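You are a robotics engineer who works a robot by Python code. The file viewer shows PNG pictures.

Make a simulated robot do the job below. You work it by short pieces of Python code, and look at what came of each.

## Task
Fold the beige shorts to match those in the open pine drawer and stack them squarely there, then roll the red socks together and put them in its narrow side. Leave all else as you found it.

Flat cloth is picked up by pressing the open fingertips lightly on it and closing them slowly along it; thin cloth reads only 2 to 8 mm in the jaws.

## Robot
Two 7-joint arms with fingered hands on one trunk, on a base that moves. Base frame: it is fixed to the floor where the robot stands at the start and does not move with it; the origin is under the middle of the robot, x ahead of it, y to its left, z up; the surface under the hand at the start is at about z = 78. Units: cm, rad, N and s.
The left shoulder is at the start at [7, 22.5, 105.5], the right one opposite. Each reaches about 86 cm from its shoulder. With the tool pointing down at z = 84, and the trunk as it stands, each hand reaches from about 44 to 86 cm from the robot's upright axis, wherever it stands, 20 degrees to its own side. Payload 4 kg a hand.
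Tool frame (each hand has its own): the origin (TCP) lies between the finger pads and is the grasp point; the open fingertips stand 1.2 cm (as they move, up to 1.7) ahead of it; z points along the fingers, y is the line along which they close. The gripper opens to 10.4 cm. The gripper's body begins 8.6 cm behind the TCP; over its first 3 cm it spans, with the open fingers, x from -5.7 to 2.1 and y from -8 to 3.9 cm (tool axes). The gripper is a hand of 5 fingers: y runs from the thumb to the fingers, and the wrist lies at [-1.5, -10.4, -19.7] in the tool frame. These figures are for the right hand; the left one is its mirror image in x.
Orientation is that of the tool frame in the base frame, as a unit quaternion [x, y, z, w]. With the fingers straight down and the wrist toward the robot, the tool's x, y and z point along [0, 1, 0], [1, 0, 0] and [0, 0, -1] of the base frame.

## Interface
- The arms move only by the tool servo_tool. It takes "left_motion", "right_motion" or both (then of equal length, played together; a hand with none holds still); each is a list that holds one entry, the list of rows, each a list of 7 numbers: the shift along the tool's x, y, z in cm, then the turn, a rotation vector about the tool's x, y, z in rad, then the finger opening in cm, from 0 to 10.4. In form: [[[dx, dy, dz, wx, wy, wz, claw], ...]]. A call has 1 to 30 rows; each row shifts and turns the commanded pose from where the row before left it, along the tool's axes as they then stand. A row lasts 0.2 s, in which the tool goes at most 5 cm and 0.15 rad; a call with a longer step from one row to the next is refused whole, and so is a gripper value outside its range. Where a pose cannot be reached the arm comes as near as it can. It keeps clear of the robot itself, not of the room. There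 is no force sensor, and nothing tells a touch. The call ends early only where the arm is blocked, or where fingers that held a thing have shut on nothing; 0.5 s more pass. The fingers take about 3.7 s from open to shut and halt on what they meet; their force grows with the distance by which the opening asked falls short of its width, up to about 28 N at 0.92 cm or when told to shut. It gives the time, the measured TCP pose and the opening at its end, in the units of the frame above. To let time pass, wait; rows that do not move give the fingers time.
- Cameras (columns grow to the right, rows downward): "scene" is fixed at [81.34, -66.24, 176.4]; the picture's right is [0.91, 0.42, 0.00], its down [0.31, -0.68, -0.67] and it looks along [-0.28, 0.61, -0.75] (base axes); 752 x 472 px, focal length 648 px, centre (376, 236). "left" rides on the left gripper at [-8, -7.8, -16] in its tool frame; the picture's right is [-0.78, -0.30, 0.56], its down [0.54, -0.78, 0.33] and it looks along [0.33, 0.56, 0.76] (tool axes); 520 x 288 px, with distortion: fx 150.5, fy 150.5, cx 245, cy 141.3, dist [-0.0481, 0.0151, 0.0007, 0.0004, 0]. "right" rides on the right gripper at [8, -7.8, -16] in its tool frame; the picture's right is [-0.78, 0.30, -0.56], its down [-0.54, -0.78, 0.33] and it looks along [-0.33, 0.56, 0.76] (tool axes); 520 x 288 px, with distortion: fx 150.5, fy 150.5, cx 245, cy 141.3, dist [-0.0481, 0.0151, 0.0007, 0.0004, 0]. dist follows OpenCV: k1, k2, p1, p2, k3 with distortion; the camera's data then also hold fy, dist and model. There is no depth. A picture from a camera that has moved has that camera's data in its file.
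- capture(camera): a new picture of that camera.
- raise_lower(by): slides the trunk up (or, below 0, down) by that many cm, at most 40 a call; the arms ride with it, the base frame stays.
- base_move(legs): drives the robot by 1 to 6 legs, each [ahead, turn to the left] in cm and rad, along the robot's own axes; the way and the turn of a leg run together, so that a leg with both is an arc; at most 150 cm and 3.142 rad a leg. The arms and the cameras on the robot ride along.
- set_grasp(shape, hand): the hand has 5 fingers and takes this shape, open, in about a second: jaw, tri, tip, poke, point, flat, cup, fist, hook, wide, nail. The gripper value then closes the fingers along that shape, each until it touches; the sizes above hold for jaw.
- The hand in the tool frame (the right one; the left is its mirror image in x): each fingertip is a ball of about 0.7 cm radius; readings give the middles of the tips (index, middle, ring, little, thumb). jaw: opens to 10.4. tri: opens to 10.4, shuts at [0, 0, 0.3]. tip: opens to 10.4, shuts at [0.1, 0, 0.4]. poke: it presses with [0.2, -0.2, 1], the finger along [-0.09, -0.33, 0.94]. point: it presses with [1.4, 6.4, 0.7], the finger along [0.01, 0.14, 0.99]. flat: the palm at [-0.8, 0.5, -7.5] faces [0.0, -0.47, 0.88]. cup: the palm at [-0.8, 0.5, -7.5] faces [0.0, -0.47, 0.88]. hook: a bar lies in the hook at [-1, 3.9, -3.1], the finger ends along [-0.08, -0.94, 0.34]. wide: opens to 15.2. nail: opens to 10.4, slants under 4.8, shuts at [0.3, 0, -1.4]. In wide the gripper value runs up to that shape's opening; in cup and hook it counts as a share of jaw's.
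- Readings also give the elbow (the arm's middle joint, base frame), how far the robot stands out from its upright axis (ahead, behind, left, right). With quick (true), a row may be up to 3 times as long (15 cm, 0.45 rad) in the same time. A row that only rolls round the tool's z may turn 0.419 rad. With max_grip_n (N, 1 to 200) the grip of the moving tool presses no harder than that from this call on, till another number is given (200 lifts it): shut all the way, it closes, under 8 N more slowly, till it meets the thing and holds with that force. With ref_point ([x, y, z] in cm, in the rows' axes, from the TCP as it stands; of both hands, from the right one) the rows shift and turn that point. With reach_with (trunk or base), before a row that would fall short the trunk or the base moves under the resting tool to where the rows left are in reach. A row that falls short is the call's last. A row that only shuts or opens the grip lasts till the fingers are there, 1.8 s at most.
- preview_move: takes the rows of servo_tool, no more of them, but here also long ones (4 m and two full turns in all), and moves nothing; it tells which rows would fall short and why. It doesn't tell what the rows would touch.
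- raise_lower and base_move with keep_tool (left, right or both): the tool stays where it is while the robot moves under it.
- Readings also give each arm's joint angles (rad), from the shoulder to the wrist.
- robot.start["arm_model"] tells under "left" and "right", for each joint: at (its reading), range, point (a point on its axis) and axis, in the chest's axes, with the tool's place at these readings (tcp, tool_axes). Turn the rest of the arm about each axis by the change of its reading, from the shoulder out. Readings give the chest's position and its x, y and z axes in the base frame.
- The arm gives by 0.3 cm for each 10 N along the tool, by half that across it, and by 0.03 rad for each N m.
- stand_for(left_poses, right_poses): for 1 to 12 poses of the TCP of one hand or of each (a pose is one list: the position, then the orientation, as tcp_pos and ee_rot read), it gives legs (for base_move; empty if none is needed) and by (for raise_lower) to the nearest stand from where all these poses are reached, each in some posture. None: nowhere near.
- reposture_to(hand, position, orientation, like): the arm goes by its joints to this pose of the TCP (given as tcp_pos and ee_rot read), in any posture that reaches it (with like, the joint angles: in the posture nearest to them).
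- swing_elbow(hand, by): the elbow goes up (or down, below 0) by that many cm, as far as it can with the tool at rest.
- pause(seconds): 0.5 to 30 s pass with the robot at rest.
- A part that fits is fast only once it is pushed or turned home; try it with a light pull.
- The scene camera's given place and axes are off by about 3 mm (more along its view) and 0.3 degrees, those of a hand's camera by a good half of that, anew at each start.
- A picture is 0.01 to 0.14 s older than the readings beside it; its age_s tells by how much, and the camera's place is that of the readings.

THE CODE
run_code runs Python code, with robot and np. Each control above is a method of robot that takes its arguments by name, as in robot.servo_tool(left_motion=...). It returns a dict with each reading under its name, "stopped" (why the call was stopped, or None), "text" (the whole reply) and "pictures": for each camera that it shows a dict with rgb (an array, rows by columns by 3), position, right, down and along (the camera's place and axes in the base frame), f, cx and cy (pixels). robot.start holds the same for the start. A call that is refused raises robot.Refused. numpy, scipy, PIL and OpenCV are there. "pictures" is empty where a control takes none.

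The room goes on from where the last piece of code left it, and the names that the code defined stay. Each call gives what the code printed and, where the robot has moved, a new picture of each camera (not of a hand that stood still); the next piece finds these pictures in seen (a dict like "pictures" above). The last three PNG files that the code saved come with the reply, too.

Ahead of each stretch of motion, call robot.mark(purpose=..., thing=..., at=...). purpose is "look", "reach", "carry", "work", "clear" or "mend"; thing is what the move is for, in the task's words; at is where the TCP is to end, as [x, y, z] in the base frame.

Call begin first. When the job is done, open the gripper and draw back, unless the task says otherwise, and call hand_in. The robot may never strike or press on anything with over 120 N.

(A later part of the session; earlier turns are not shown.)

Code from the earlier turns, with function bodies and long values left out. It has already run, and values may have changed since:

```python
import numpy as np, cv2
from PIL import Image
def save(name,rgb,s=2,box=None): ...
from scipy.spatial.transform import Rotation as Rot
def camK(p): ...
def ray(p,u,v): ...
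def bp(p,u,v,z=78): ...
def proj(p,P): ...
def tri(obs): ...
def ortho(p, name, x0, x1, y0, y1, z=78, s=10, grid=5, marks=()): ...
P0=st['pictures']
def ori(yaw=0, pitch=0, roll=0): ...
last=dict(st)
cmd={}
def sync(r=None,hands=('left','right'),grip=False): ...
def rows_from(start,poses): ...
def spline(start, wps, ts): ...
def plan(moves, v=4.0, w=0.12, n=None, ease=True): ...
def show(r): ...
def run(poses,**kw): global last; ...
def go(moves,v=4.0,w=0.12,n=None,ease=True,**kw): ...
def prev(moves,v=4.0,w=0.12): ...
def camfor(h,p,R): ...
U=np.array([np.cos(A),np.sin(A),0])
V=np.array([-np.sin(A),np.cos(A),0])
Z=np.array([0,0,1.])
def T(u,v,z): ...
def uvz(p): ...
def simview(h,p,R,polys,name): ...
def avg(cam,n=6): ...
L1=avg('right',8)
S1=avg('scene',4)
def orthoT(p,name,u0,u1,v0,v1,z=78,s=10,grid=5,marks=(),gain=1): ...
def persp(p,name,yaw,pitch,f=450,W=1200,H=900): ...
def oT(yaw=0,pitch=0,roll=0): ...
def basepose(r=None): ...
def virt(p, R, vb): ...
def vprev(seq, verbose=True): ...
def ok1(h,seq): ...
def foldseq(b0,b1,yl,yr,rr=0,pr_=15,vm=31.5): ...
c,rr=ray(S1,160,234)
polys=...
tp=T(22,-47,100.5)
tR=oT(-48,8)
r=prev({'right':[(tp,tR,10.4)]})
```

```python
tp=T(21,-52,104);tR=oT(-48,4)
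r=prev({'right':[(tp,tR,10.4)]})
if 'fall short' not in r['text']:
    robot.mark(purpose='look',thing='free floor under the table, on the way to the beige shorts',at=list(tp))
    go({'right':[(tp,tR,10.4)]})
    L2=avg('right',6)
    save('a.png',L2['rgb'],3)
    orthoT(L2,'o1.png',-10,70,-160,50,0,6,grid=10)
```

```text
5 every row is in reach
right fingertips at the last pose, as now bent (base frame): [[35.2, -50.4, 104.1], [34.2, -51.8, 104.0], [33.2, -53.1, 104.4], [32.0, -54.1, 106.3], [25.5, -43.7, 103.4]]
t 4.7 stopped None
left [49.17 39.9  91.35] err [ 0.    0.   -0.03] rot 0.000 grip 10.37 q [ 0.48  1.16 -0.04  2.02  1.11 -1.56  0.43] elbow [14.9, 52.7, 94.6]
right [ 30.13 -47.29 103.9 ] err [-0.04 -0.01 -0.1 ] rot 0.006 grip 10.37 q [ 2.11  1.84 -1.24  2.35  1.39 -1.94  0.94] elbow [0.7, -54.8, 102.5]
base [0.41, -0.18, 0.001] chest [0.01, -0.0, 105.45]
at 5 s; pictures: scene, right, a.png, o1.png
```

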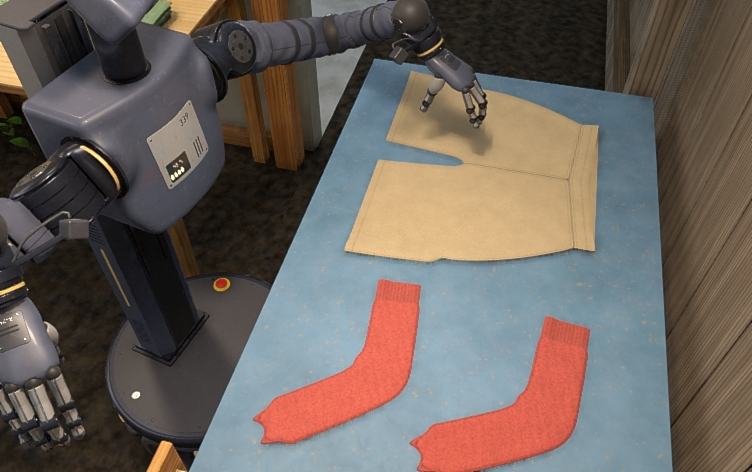

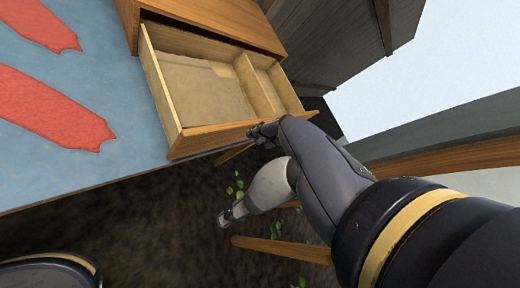

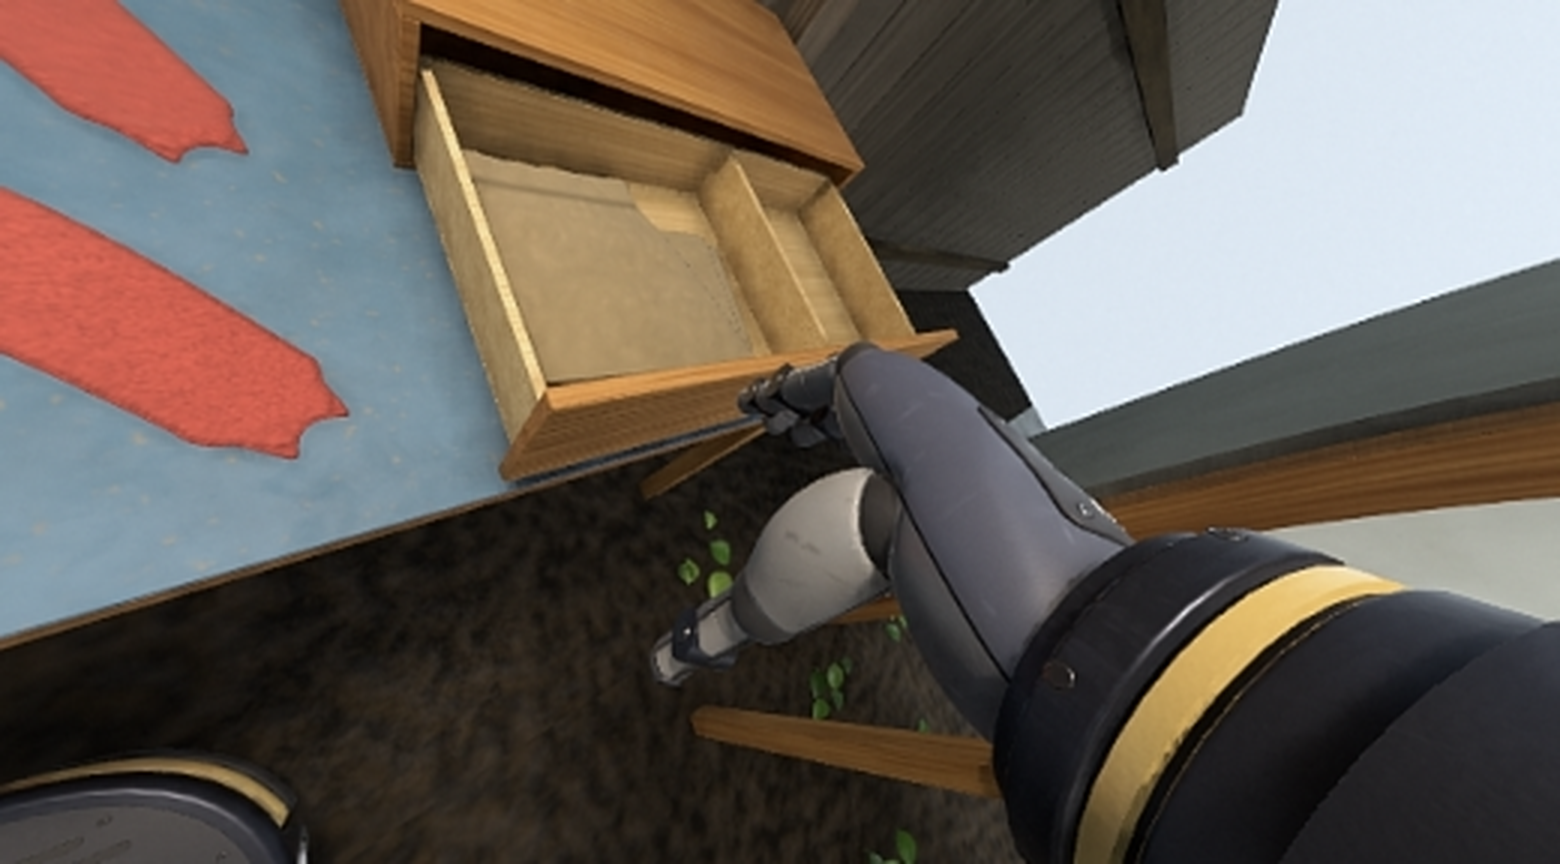

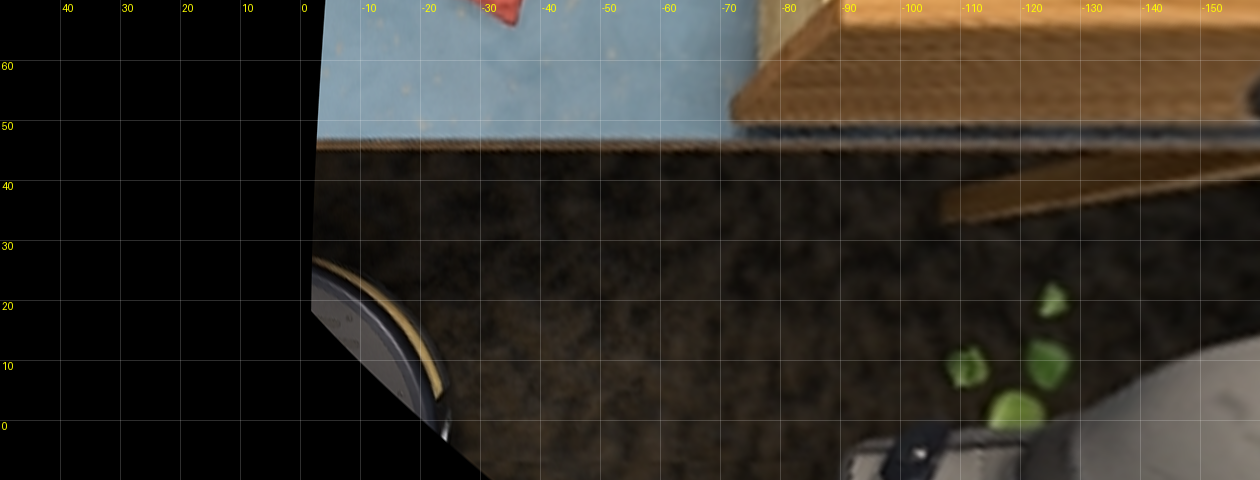

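```python
def t2(n,a,b):
    X,e=tri([(L1,a[0]/3,a[1]/3),(L2,b[0]/3,b[1]/3)]);print(n,uvz(X),e)
t2('front panel top-left outer',(499,743),(553,410))
t2('front panel top-left inner',(468,717),(547,391))
t2('front panel top-right outer',(898,293),(957,336))
t2('divider back top',(590,138),(734,153))
t2('right wall back top',(714,124),(830,180))
t2('dresser top right front',(752,102),(864,167))
t2('dresser bottom left front',(80,329),(395,167))
t2('floor corner back right',(560,197),(697,192))
t2('waist right corner',(465,224),(626,181))
t2('hem corner',(588,263),(700,235))
t2('sock horn',(195,762),(348,414))
orthoT(L2,'o1.png',20,75,-115,-45,80.5,18)
orthoT(L1,'o2.png',20,75,-125,-45,88.5,16)
```

```text
front panel top-left outer [ 30.54 -50.85  93.62] [0.04, 0.04]
front panel top-left inner [ 32.14 -50.92  93.15] [0.27, 0.27]
front panel top-right outer [  30.41 -116.92   94.06] [0.08, 0.08]
divider back top [ 65.96 -90.67  88.53] [0.22, 0.22]
right wall back top [  67.58 -117.71   87.74] [0.07, 0.07]
dresser top right front [  65.25 -119.14   93.62] [0.04, 0.04]
dresser bottom left front [ 64.86 -50.81  78.15] [0.04, 0.04]
floor corner back right [ 64.85 -88.08  81.68] [0.06, 0.06]
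waist right corner [ 63.44 -74.99  82.52] [0.03, 0.03]
hem corner [ 55.77 -83.68  82.59] [0.2, 0.2]
sock horn [ 38.95 -42.05  78.4 ] [0.0, 0.0]
at 5 s; pictures: o1.png, o2.png
```

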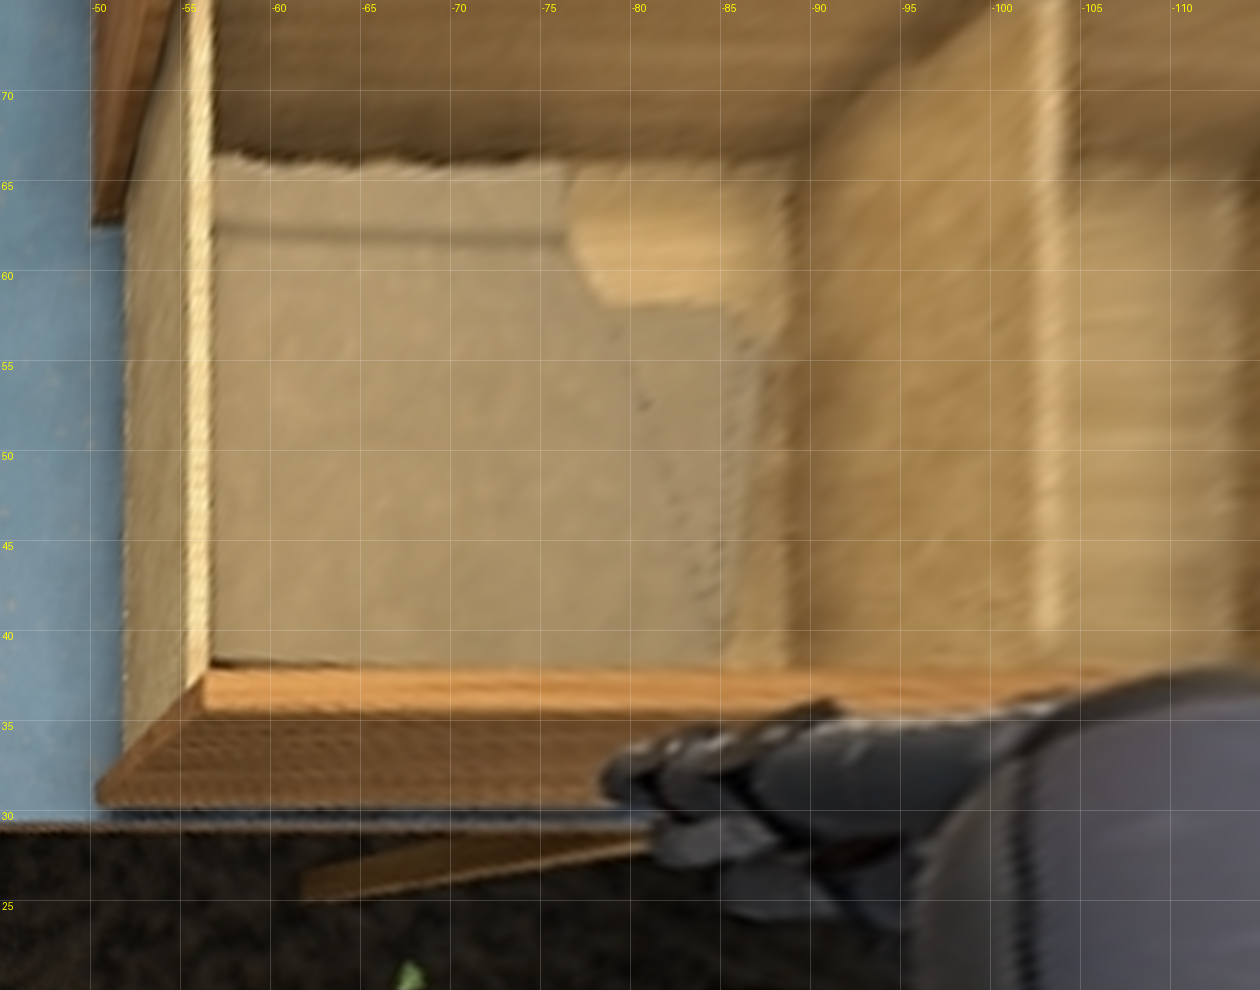

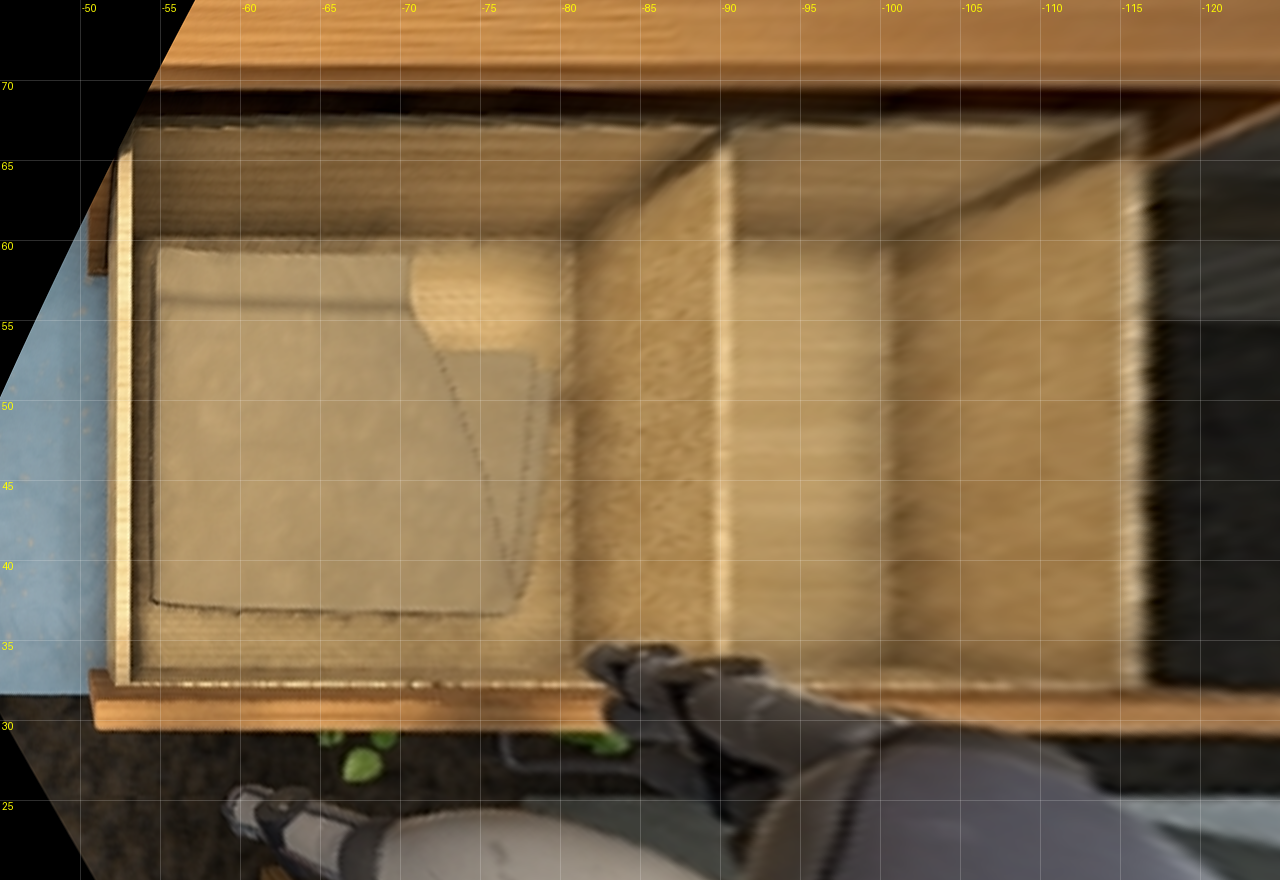

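```python
def mask_beige(im):
    im=im.astype(int);return ((im[...,0]-im[...,2])>25)&(im[...,1]>im[...,2]+12)&((im[...,0]-im[...,1])<55)
def edge_overlay(cams,name,u0,u1,v0,v1,z,s=14):
    ims=[orthoT(c,None,u0,u1,v0,v1,z,s,0) for c in cams]
    base=ims[0].copy();cols=[(255,255,255),(0,255,0),(255,0,255),(0,255,255),(255,255,0)]
    for im,col in zip(ims,cols):
        im=cv2.GaussianBlur(im,(0,0),1.5).astype(int);m=((im[...,0]-im[...,2])>12).astype(np.uint8)
        cs,_=cv2.findContours(m,cv2.RETR_LIST,cv2.CHAIN_APPROX_NONE)
        cv2.drawContours(base,[c for c in cs if len(c)>150],-1,col,1)
    Image.fromarray(base).save(name)
edge_overlay([S1,P0['right'],P0['left'],L2],'a.png',28,95,-48,68,78.3,13)
pts={'hemR':((S1,345.3,251.3),(P0['right'],382/3,518/3)),
 'cuffN':((S1,758/2,559/2),(P0['right'],511/3,437/3)),
 'cuffN2':((S1,842/2,570/2),(P0['right'],537/3,357/3)),
 'waistR':((S1,1189/2,501/2),(P0['right'],495/3,60/3)),
 'waistR_l':((S1,1189/2,501/2),(P0['left'],800/3,156/3)),
 'hemIn_l':((S1,756/2,319/2),(P0['left'],1102/3,784/3)),
 'hemIn2_l':((S1,773/2,279/2),(P0['left'],968/3,858/3)),
 'crotch_l':((S1,926/2,325/2),(P0['left'],815/3,507/3)),
 'horn':((S1,524/2,887/2),(L2,348/3,414/3)),
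 'horn2':((S1,507/2,838/2),(L2,296/3,459/3)),
 'horn3':((S1,820/2,886/2),(L2,177/3,162/3))}
for k,(a,b) in pts.items():
    pa=uvz(bp(*a,78.3));pb=uvz(bp(*b,78.3));print(k,pa,pb-pa)
```

```text
hemR [41.76 -0.45 78.3 ] [-0.82 -0.46  0.  ]
cuffN [49.94 -5.72 78.3 ] [-0.48 -0.62  0.  ]
cuffN2 [58.   -5.07 78.3 ] [-0.73 -0.58  0.  ]
waistR [89.79 11.71 78.3 ] [-0.23 -0.66 -0.  ]
waistR_l [89.79 11.71 78.3 ] [-0.25 -0.68 -0.  ]
hemIn_l [41.52 27.64 78.3 ] [-0.89 -0.27  0.  ]
hemIn2_l [41.77 34.93 78.3 ] [-1.18 -0.32  0.  ]
crotch_l [60.38 31.29 78.3 ] [-0.88 -0.38  0.  ]
horn [ 39.84 -41.95  78.3 ] [-0.84 -0.11  0.  ]
horn2 [ 37.03 -38.38  78.3 ] [-0.85 -0.18  0.  ]
horn3 [ 62.47 -36.23  78.3 ] [-0.73 -0.26  0.  ]
at 5 s; pictures: a.png
```

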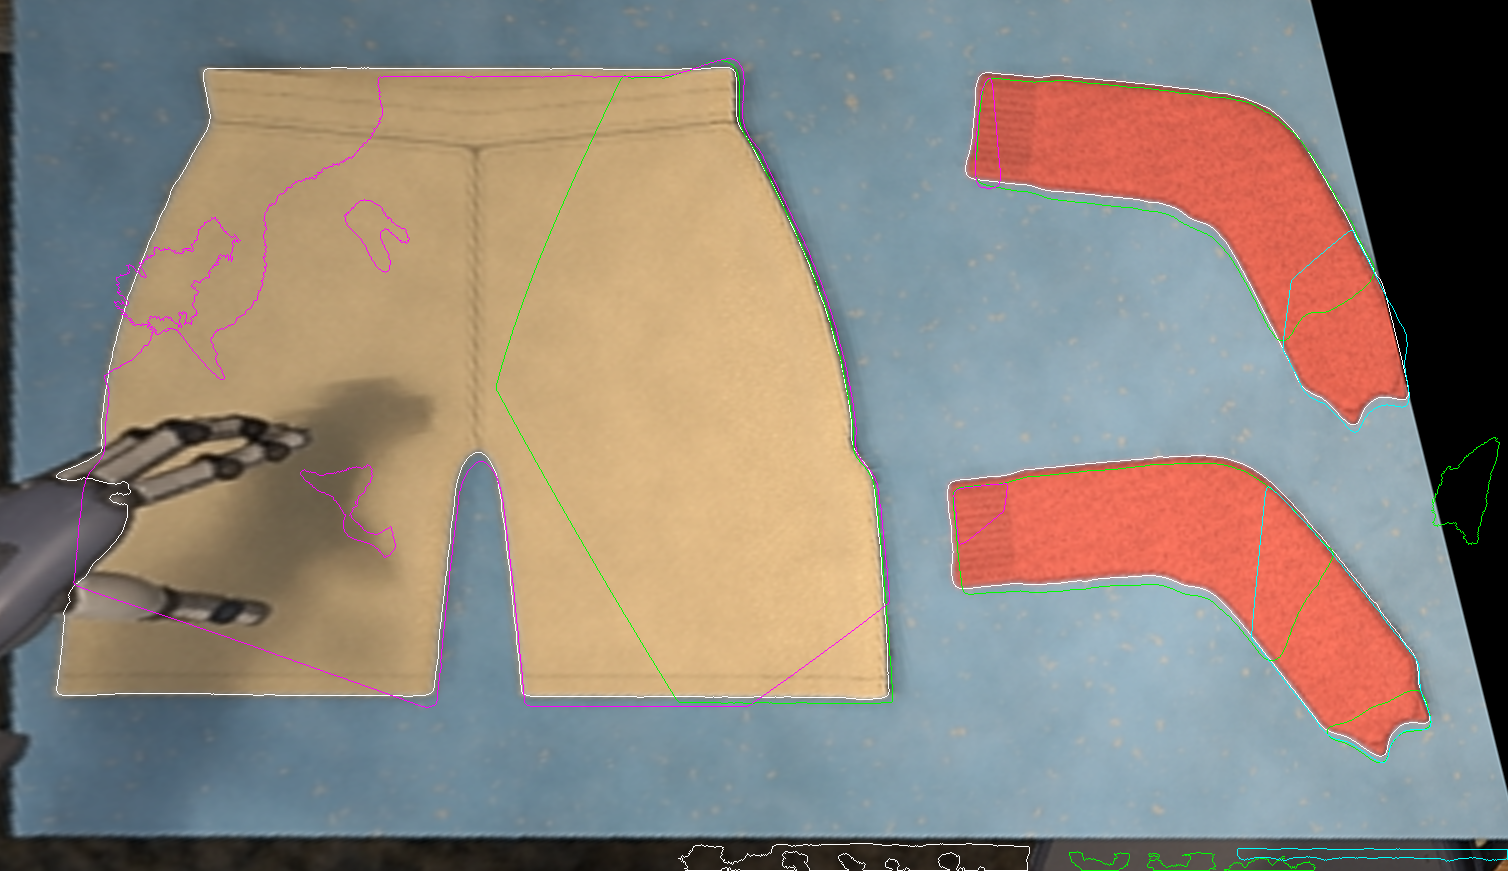

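```python
SOFF=-0.65*U-0.3*V
def scene(n=3):
    d=avg('scene',n);d['position']=d['position']+SOFF;return d
def legs_to(u,v,h,split=1.0):
    u0,v0,h0=basepose();dh=np.radians(h-h0);t1=dh*split;t2=dh-t1;a=np.radians(h0)
    sinc=lambda t:np.sinc(t/2/np.pi)
    M=np.array([[np.cos(a+t1/2)*sinc(t1),np.cos(a+t1+t2/2)*sinc(t2)],[np.sin(a+t1/2)*sinc(t1),np.sin(a+t1+t2/2)*sinc(t2)]])
    c=np.linalg.solve(M,[u-u0,v-v0]);return [[float(c[0]),float(t1)],[float(c[1]),float(t2)]]
def drive(legs,**kw):
    global last
    r=robot.base_move(legs=legs,**kw);last=r;sync(r);show(r);print('stand',np.array(basepose()))
    if r['stopped']:print(r['text'])
    return r
lg=legs_to(14,13,50);print(lg)
robot.mark(purpose='reach',thing='beige shorts',at=list(T(69,5,104)))
r=drive(lg,keep_tool='left')
print(uvz(cmd['left'][0]),uvz(cmd['right'][0]))
```

```text
[[4.000569681792665, 1.0557968620825666], [15.615095239099222, 0.0]]
t 17.5 stopped None
left [49.2  39.98 91.39] err [0. 0. 0.] rot 0.000 grip 10.37 q [ 1.13 -0.24 -1.02  1.69  0.79 -1.66  0.45] elbow [16.7, 53.7, 93.1]
right [ 66.83  19.56 103.95] err [0. 0. 0.] rot 0.000 grip 10.37 q [ 2.08  1.84 -1.22  2.34  1.4  -1.93  0.94] elbow [59.2, -10.0, 102.7]
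base [10.96, 15.52, 1.076] chest [10.83, 15.74, 105.52]
stand [13.62 13.25 51.1 ]
[55.69 30.3  91.39] [ 69.28   6.99 103.95]
at 18 s; pictures: scene, right
```

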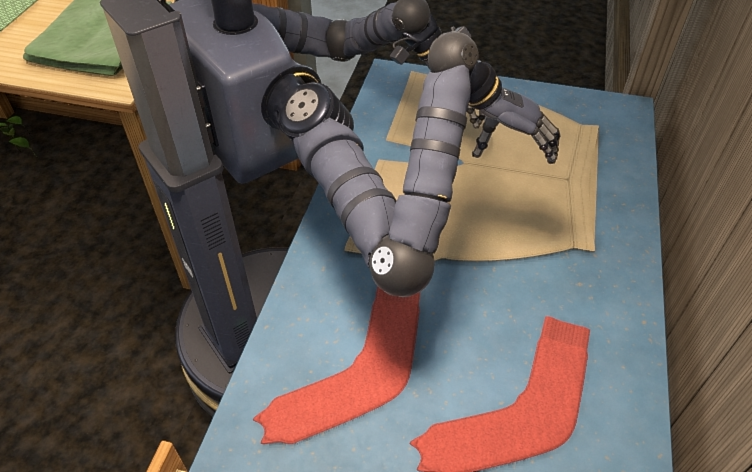

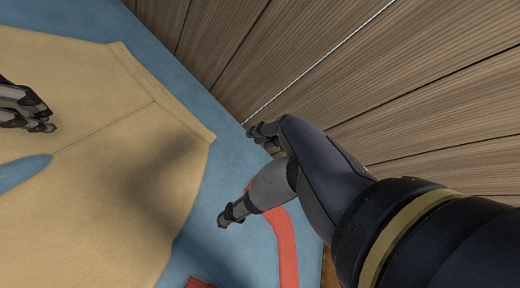

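```python
G0=4.3
mv={'left':[(T(49,48,89),oT(-55),7),(T(43,59.4,82.5),oT(-90),G0)],'right':[(T(79,32,96),oT(55),7),(T(85.8,47.9,82.5),oT(80),G0)]}
r=prev(mv)
b=basepose()
vprev([(b,{h:mv[h][0][:2] for h in mv}),(b,{h:mv[h][1][:2] for h in mv})]+foldseq(b,(b[0],b[1],20),-90,80)[2:])
if 'fall short' not in r['text']:
    robot.mark(purpose='reach',thing='beige shorts',at=list(mv['left'][-1][0]))
    r=go(mv)
    print(r['left_fingertips'],r['right_fingertips'])
    PL=avg('left',3);PR=avg('right',3)
    save('a.png',PL['rgb'],3);save('b.png',PR['rgb'],3)
```

```text
15 every row is in reach
left fingertips at the last pose, as now bent (base frame): [[31.9, 60.5, 82.2], [33.6, 60.7, 82.1], [35.2, 60.9, 82.5], [36.7, 61.5, 84.4], [30.3, 72.1, 82.3]]
right fingertips at the last pose, as now bent (base frame): [[75.0, 68.6, 82.2], [76.7, 68.7, 82.1], [78.4, 68.7, 82.5], [79.9, 68.5, 84.4], [75.7, 56.9, 82.3]]
every row is in reach
t 21.1 stopped None
left [31.38 66.27 82.48] err [-0.02  0.   -0.02] rot 0.006 grip 4.2 q [ 1.28  0.26 -1.08  1.05  1.78 -1.85 -1.63] elbow [3.4, 63.3, 97.1]
right [75.57 62.77 82.47] err [-0.01 -0.03 -0.03] rot 0.006 grip 4.37 q [ 1.46  0.72 -1.46  0.86  1.75 -0.96 -0.46] elbow [64.2, 24.2, 103.0]
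base [10.96, 15.52, 1.076] chest [10.82, 15.72, 105.53]
[[-0.61, 2.83, 0.41], [1.08, 2.81, 0.38], [2.78, 2.88, -0.07], [4.35, 3.09, -1.22], [0.02, -2.91, 0.34]] [[0.6, 2.85, 0.4], [-1.08, 2.85, 0.41], [-2.67, 2.91, 0.04], [-4.25, 3.15, -1.24], [-0.01, -2.86, 0.32]]
at 21 s; pictures: scene, right, left, a.png, b.png
```

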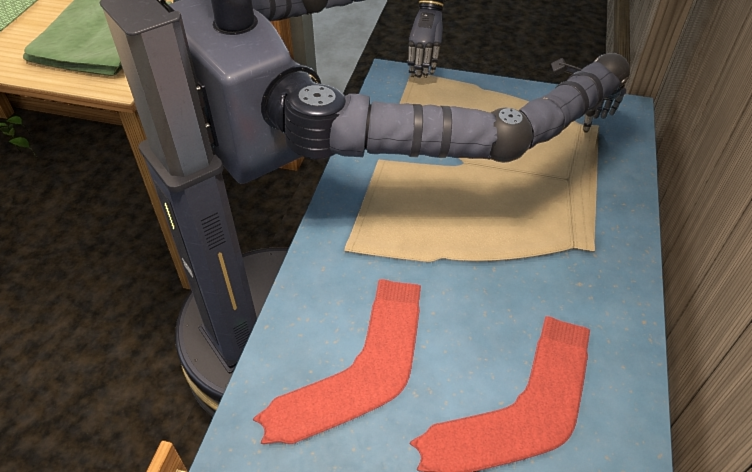

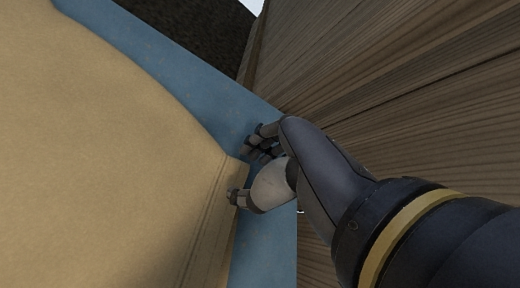

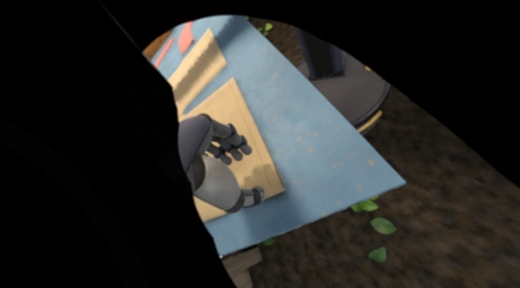

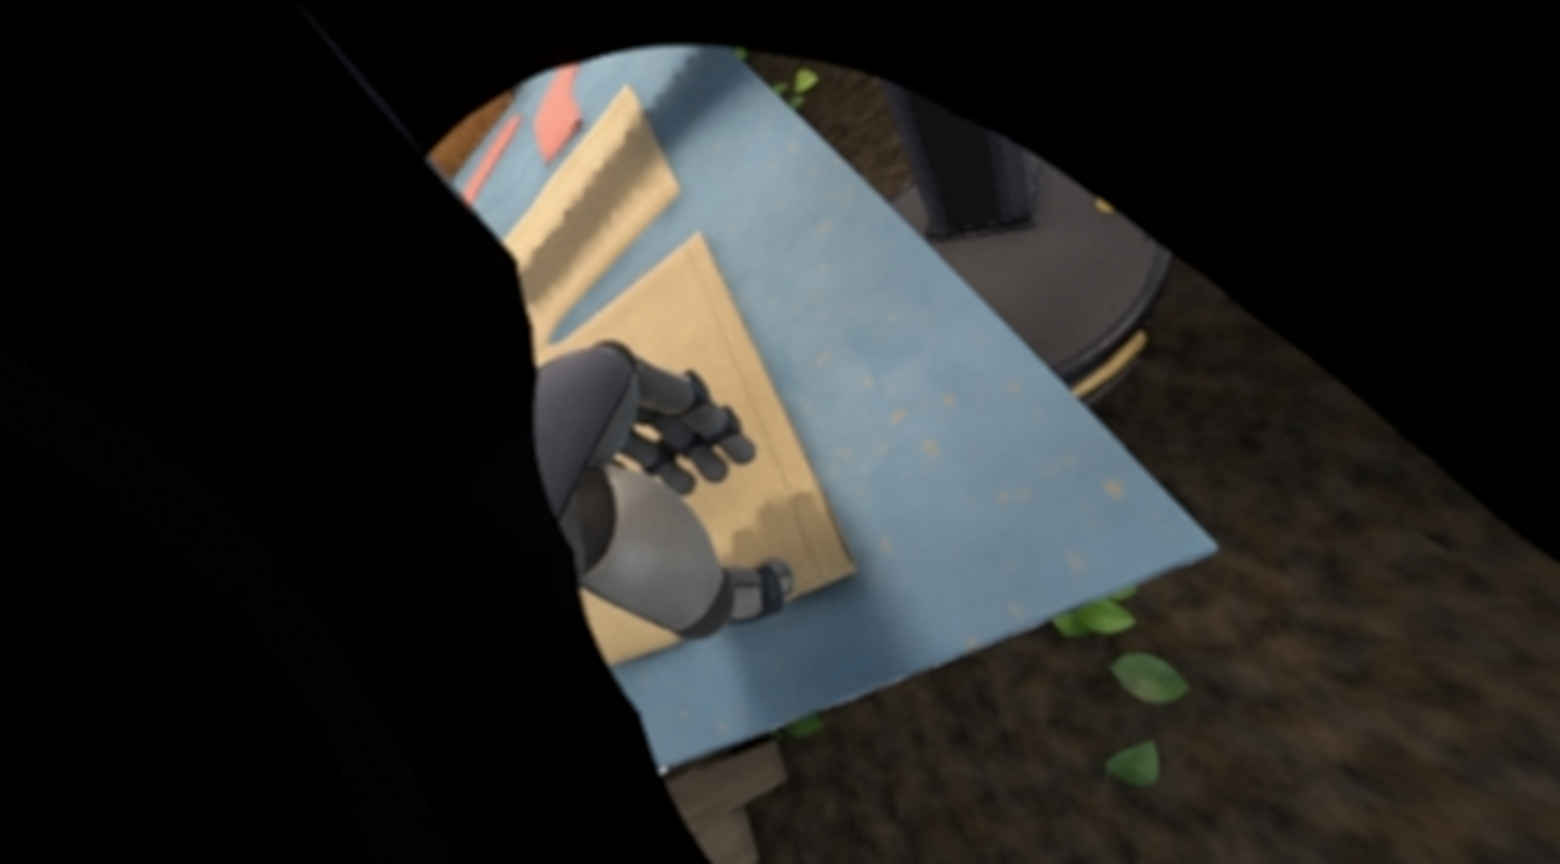

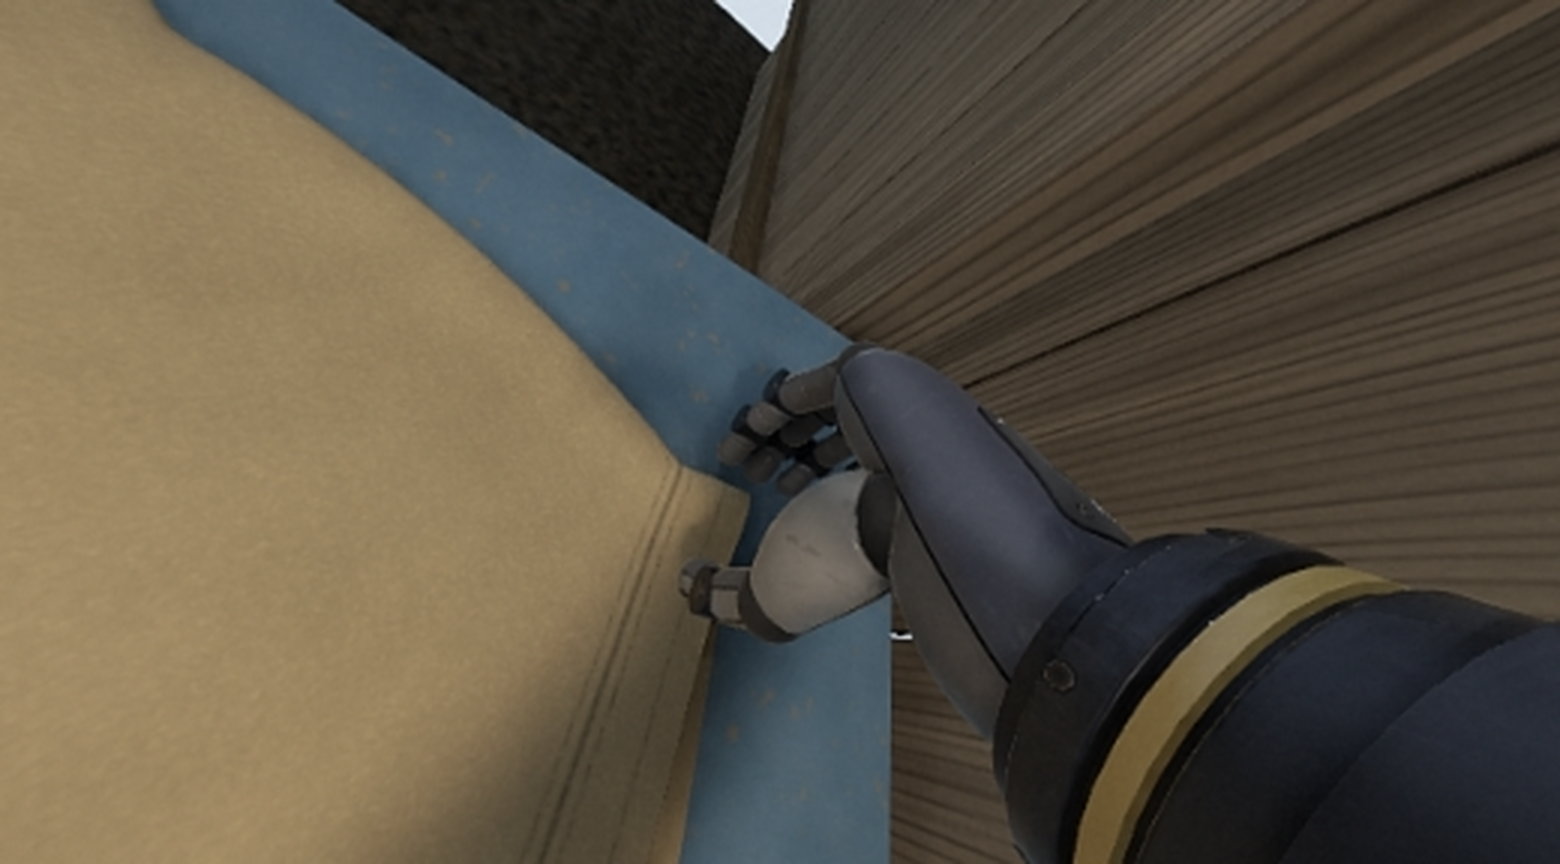

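```python
def tips(h,r=None):
    r=r or last;R=Rot.from_quat(r[h+'_ee_rot']);return np.array([uvz(np.array(r[h+'_tcp_pos'])+R.apply(t)) for t in r[h+'_fingertips']])
print(tips('left'));print(tips('right'))
orthoT(PL,'a.png',32,55,48,70,78.3,30,1,marks=tips('left'))
orthoT(PR,'b.png',72,95,36,58,78.3,30,1,marks=tips('right'))
Sc=dict(S1);Sc['position']=S1['position']+SOFF
X,e=tri([(PL,855/3,571/3),(Sc,822/2,143/2)]);print(uvz(X),e)
X,e=tri([(PR,750/3,490/3),(Sc,1198/2,251/2)]);print(uvz(X),e)
X,e=tri([(PL,700/3,232/3),(P0['left'],968/3,858/3)]);print(uvz(X),e)
X,e=tri([(PL,680/3,190/3),(P0['left'],1102/3,784/3)]);print(uvz(X),e)
X,e=tri([(PL,1218/3,547/3),(Sc,748/2,118/2)]);print('table corner',uvz(X),e)
save('c.png',PR['rgb'],8,(160,140,280,288))
```

```text
[[42.37 56.57 82.08]
 [44.06 56.59 82.12]
 [45.76 56.52 82.57]
 [47.33 56.32 83.73]
 [43.   62.31 82.13]]
[[85.69 50.78 82.06]
 [87.34 50.49 82.05]
 [88.92 50.28 82.43]
 [90.51 50.24 83.71]
 [85.3  45.05 82.16]]
[41.   62.84 78.4 ] [0.01, 0.01]
[88.97 50.5  79.32] [0.06, 0.06]
[40.74 34.66 78.25] [0.16, 0.16]
[40.77 27.41 78.21] [0.15, 0.15]
table corner [29.86 67.11 77.77] [0.1, 0.1]
at 21 s; pictures: a.png, b.png, c.png
```

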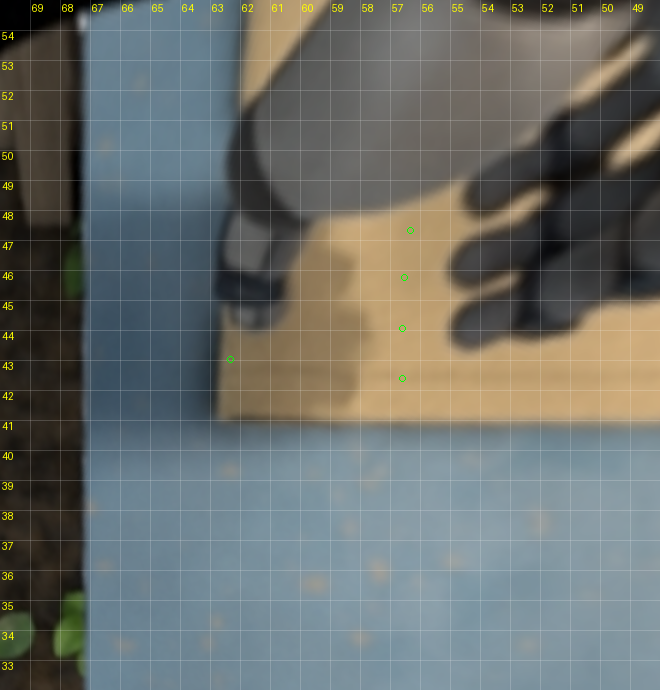

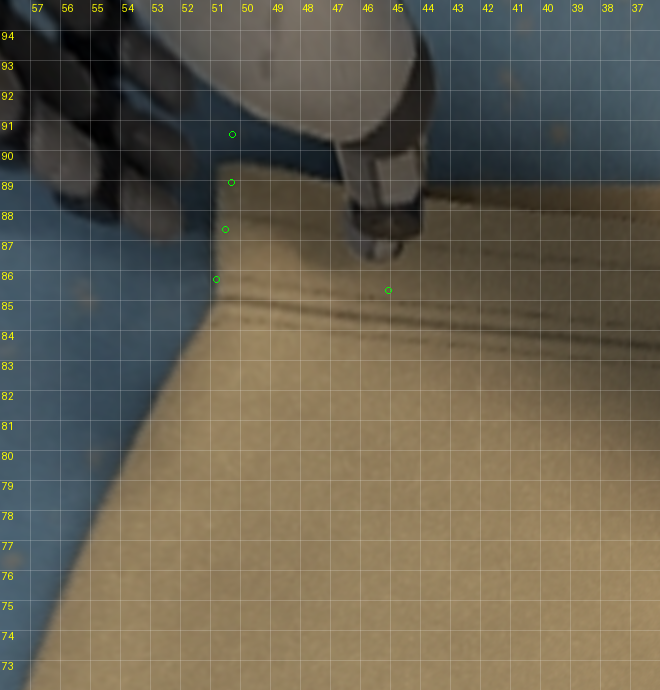

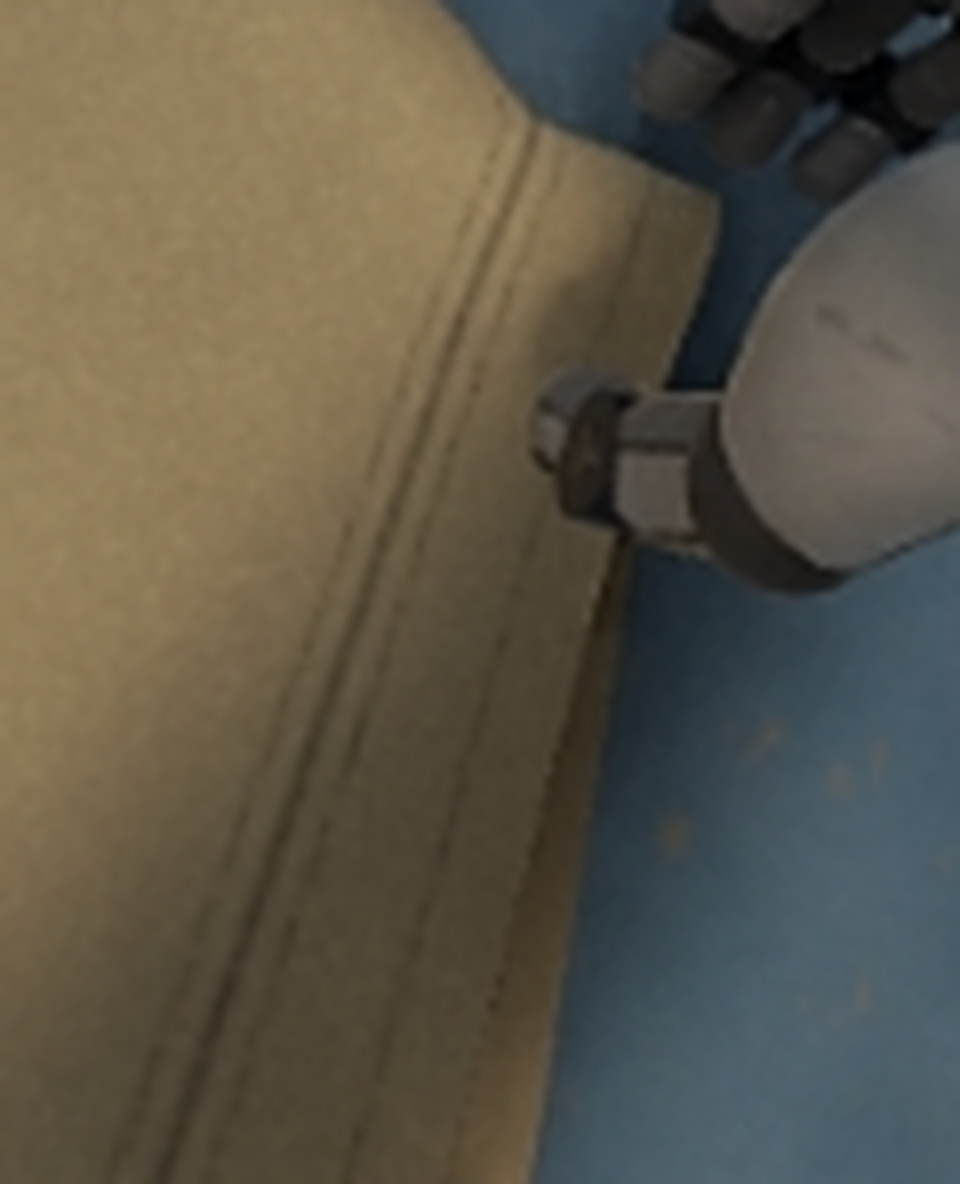

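```python
gl=T(43,59.1,79.15);gr=T(85.8,47.2,79.15)
robot.mark(purpose='reach',thing='beige shorts',at=list(gl))
r=go({'left':[(gl+0.8*Z,oT(-90),G0),(gl,oT(-90),G0)],'right':[(gr+0.8*Z,oT(80),G0),(gr,oT(80),G0)]},v=0.8)
print(tips('left'));print(tips('right'))
def zoom(name,h,s=6):
    p=avg(h,2);box=(170,90,330,250) if h=='right' else (170,90,330,250)
    save(name,p['rgb'],s,box);return p
PL=zoom('a.png','left');PR=zoom('b.png','right')
```

```text
t 22.6 stopped None
left [31.48 65.92 79.38] err [ 0.03 -0.05  0.23] rot 0.006 grip 4.2 q [ 1.23  0.26 -1.09  1.04  1.74 -1.81 -1.66] elbow [3.3, 62.9, 95.5]
right [75.74 62.08 79.42] err [ 0.03 -0.03  0.27] rot 0.006 grip 4.37 q [ 1.4   0.73 -1.44  0.87  1.75 -0.91 -0.49] elbow [64.2, 23.6, 101.4]
base [10.96, 15.52, 1.076] chest [10.77, 15.67, 105.55]
[[42.41 56.21 78.97]
 [44.1  56.23 79.01]
 [45.8  56.16 79.47]
 [47.36 55.96 80.63]
 [42.95 62.02 79.03]]
[[85.74 50.07 79.02]
 [87.39 49.68 79.12]
 [88.96 49.56 79.4 ]
 [90.55 49.52 80.69]
 [85.34 44.35 79.1 ]]
at 23 s; pictures: scene, right, left, a.png, b.png
```

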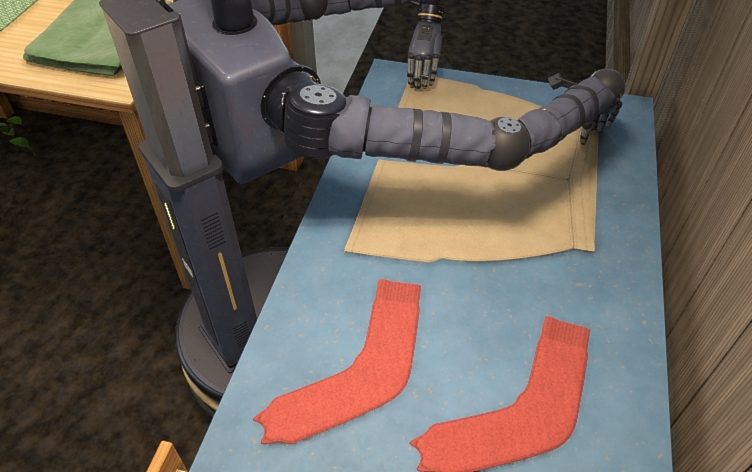

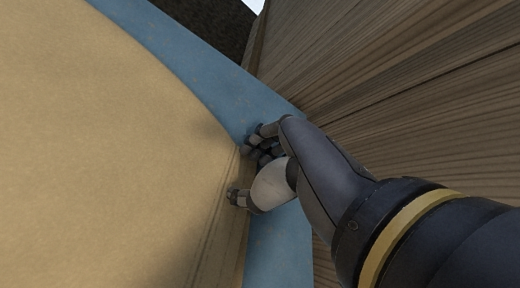

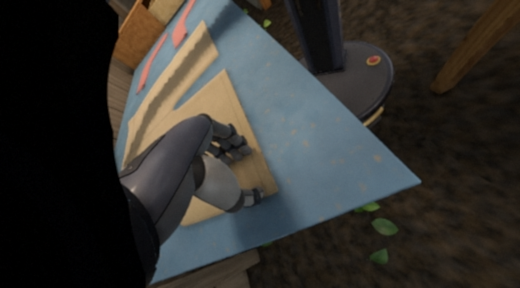

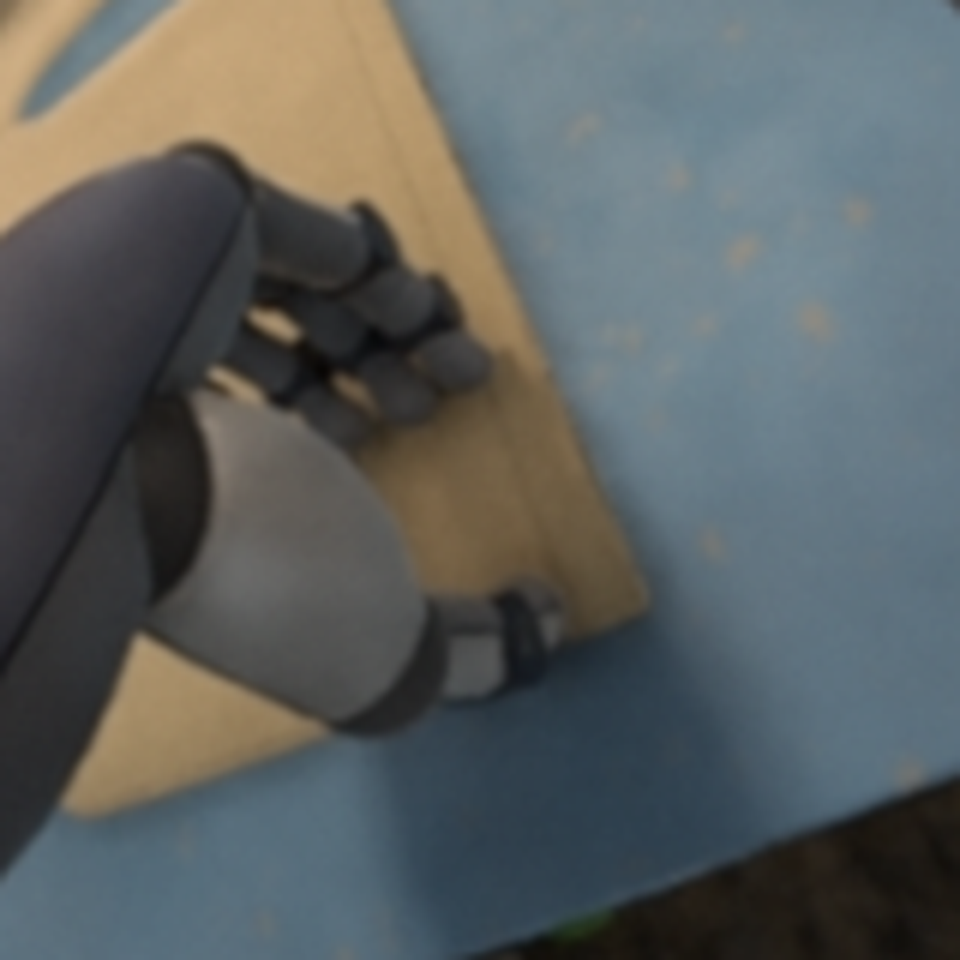

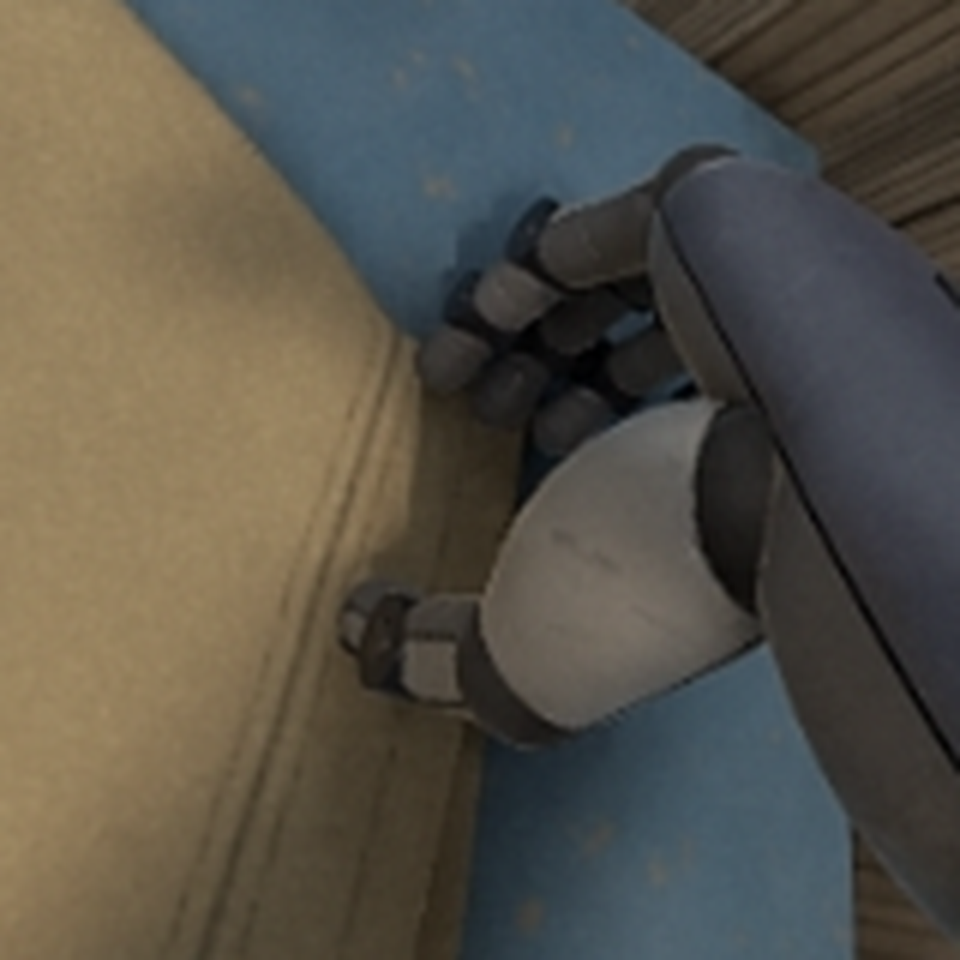

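```python
def pinch(hands,g1=0.0,step=0.43,dz=0.08,extra=2,**kw):
    g0=max(cmd[h][2] for h in hands);n=int(np.ceil((g0-g1)/step-1e-6))
    poses={h:[(cmd[h][0]+dz*Z*min(1,(i+1)/3),cmd[h][1],max(g1,cmd[h][2]-(cmd[h][2]-g1)*(i+1)/n)) for i in range(n+extra)] for h in hands}
    return run(poses,**kw)
robot.mark(purpose='work',thing='beige shorts',at=list(gl))
r=pinch(['left','right'])
print(tips('left'));print(tips('right'))
PL=zoom('a.png','left');PR=zoom('b.png','right')
```

```text
t 26.3 stopped None
left [31.53 65.89 79.41] err [ 0.08 -0.08  0.18] rot 0.004 grip 0.31 q [ 1.23  0.26 -1.09  1.04  1.74 -1.81 -1.66] elbow [3.3, 62.9, 95.5]
right [75.71 62.12 79.53] err [0.   0.01 0.3 ] rot 0.006 grip 0.0 q [ 1.4   0.73 -1.44  0.87  1.74 -0.91 -0.48] elbow [64.2, 23.6, 101.5]
base [10.96, 15.52, 1.076] chest [10.8, 15.67, 105.54]
[[42.01 58.16 79.1 ]
 [44.2  58.32 79.05]
 [45.7  58.6  79.38]
 [47.35 58.47 80.58]
 [42.62 59.37 79.38]]
[[85.19 48.07 79.03]
 [86.99 47.37 79.04]
 [88.5  46.71 79.46]
 [90.02 46.64 80.83]
 [85.86 47.   79.12]]
at 27 s; pictures: scene, right, left, a.png, b.png
```

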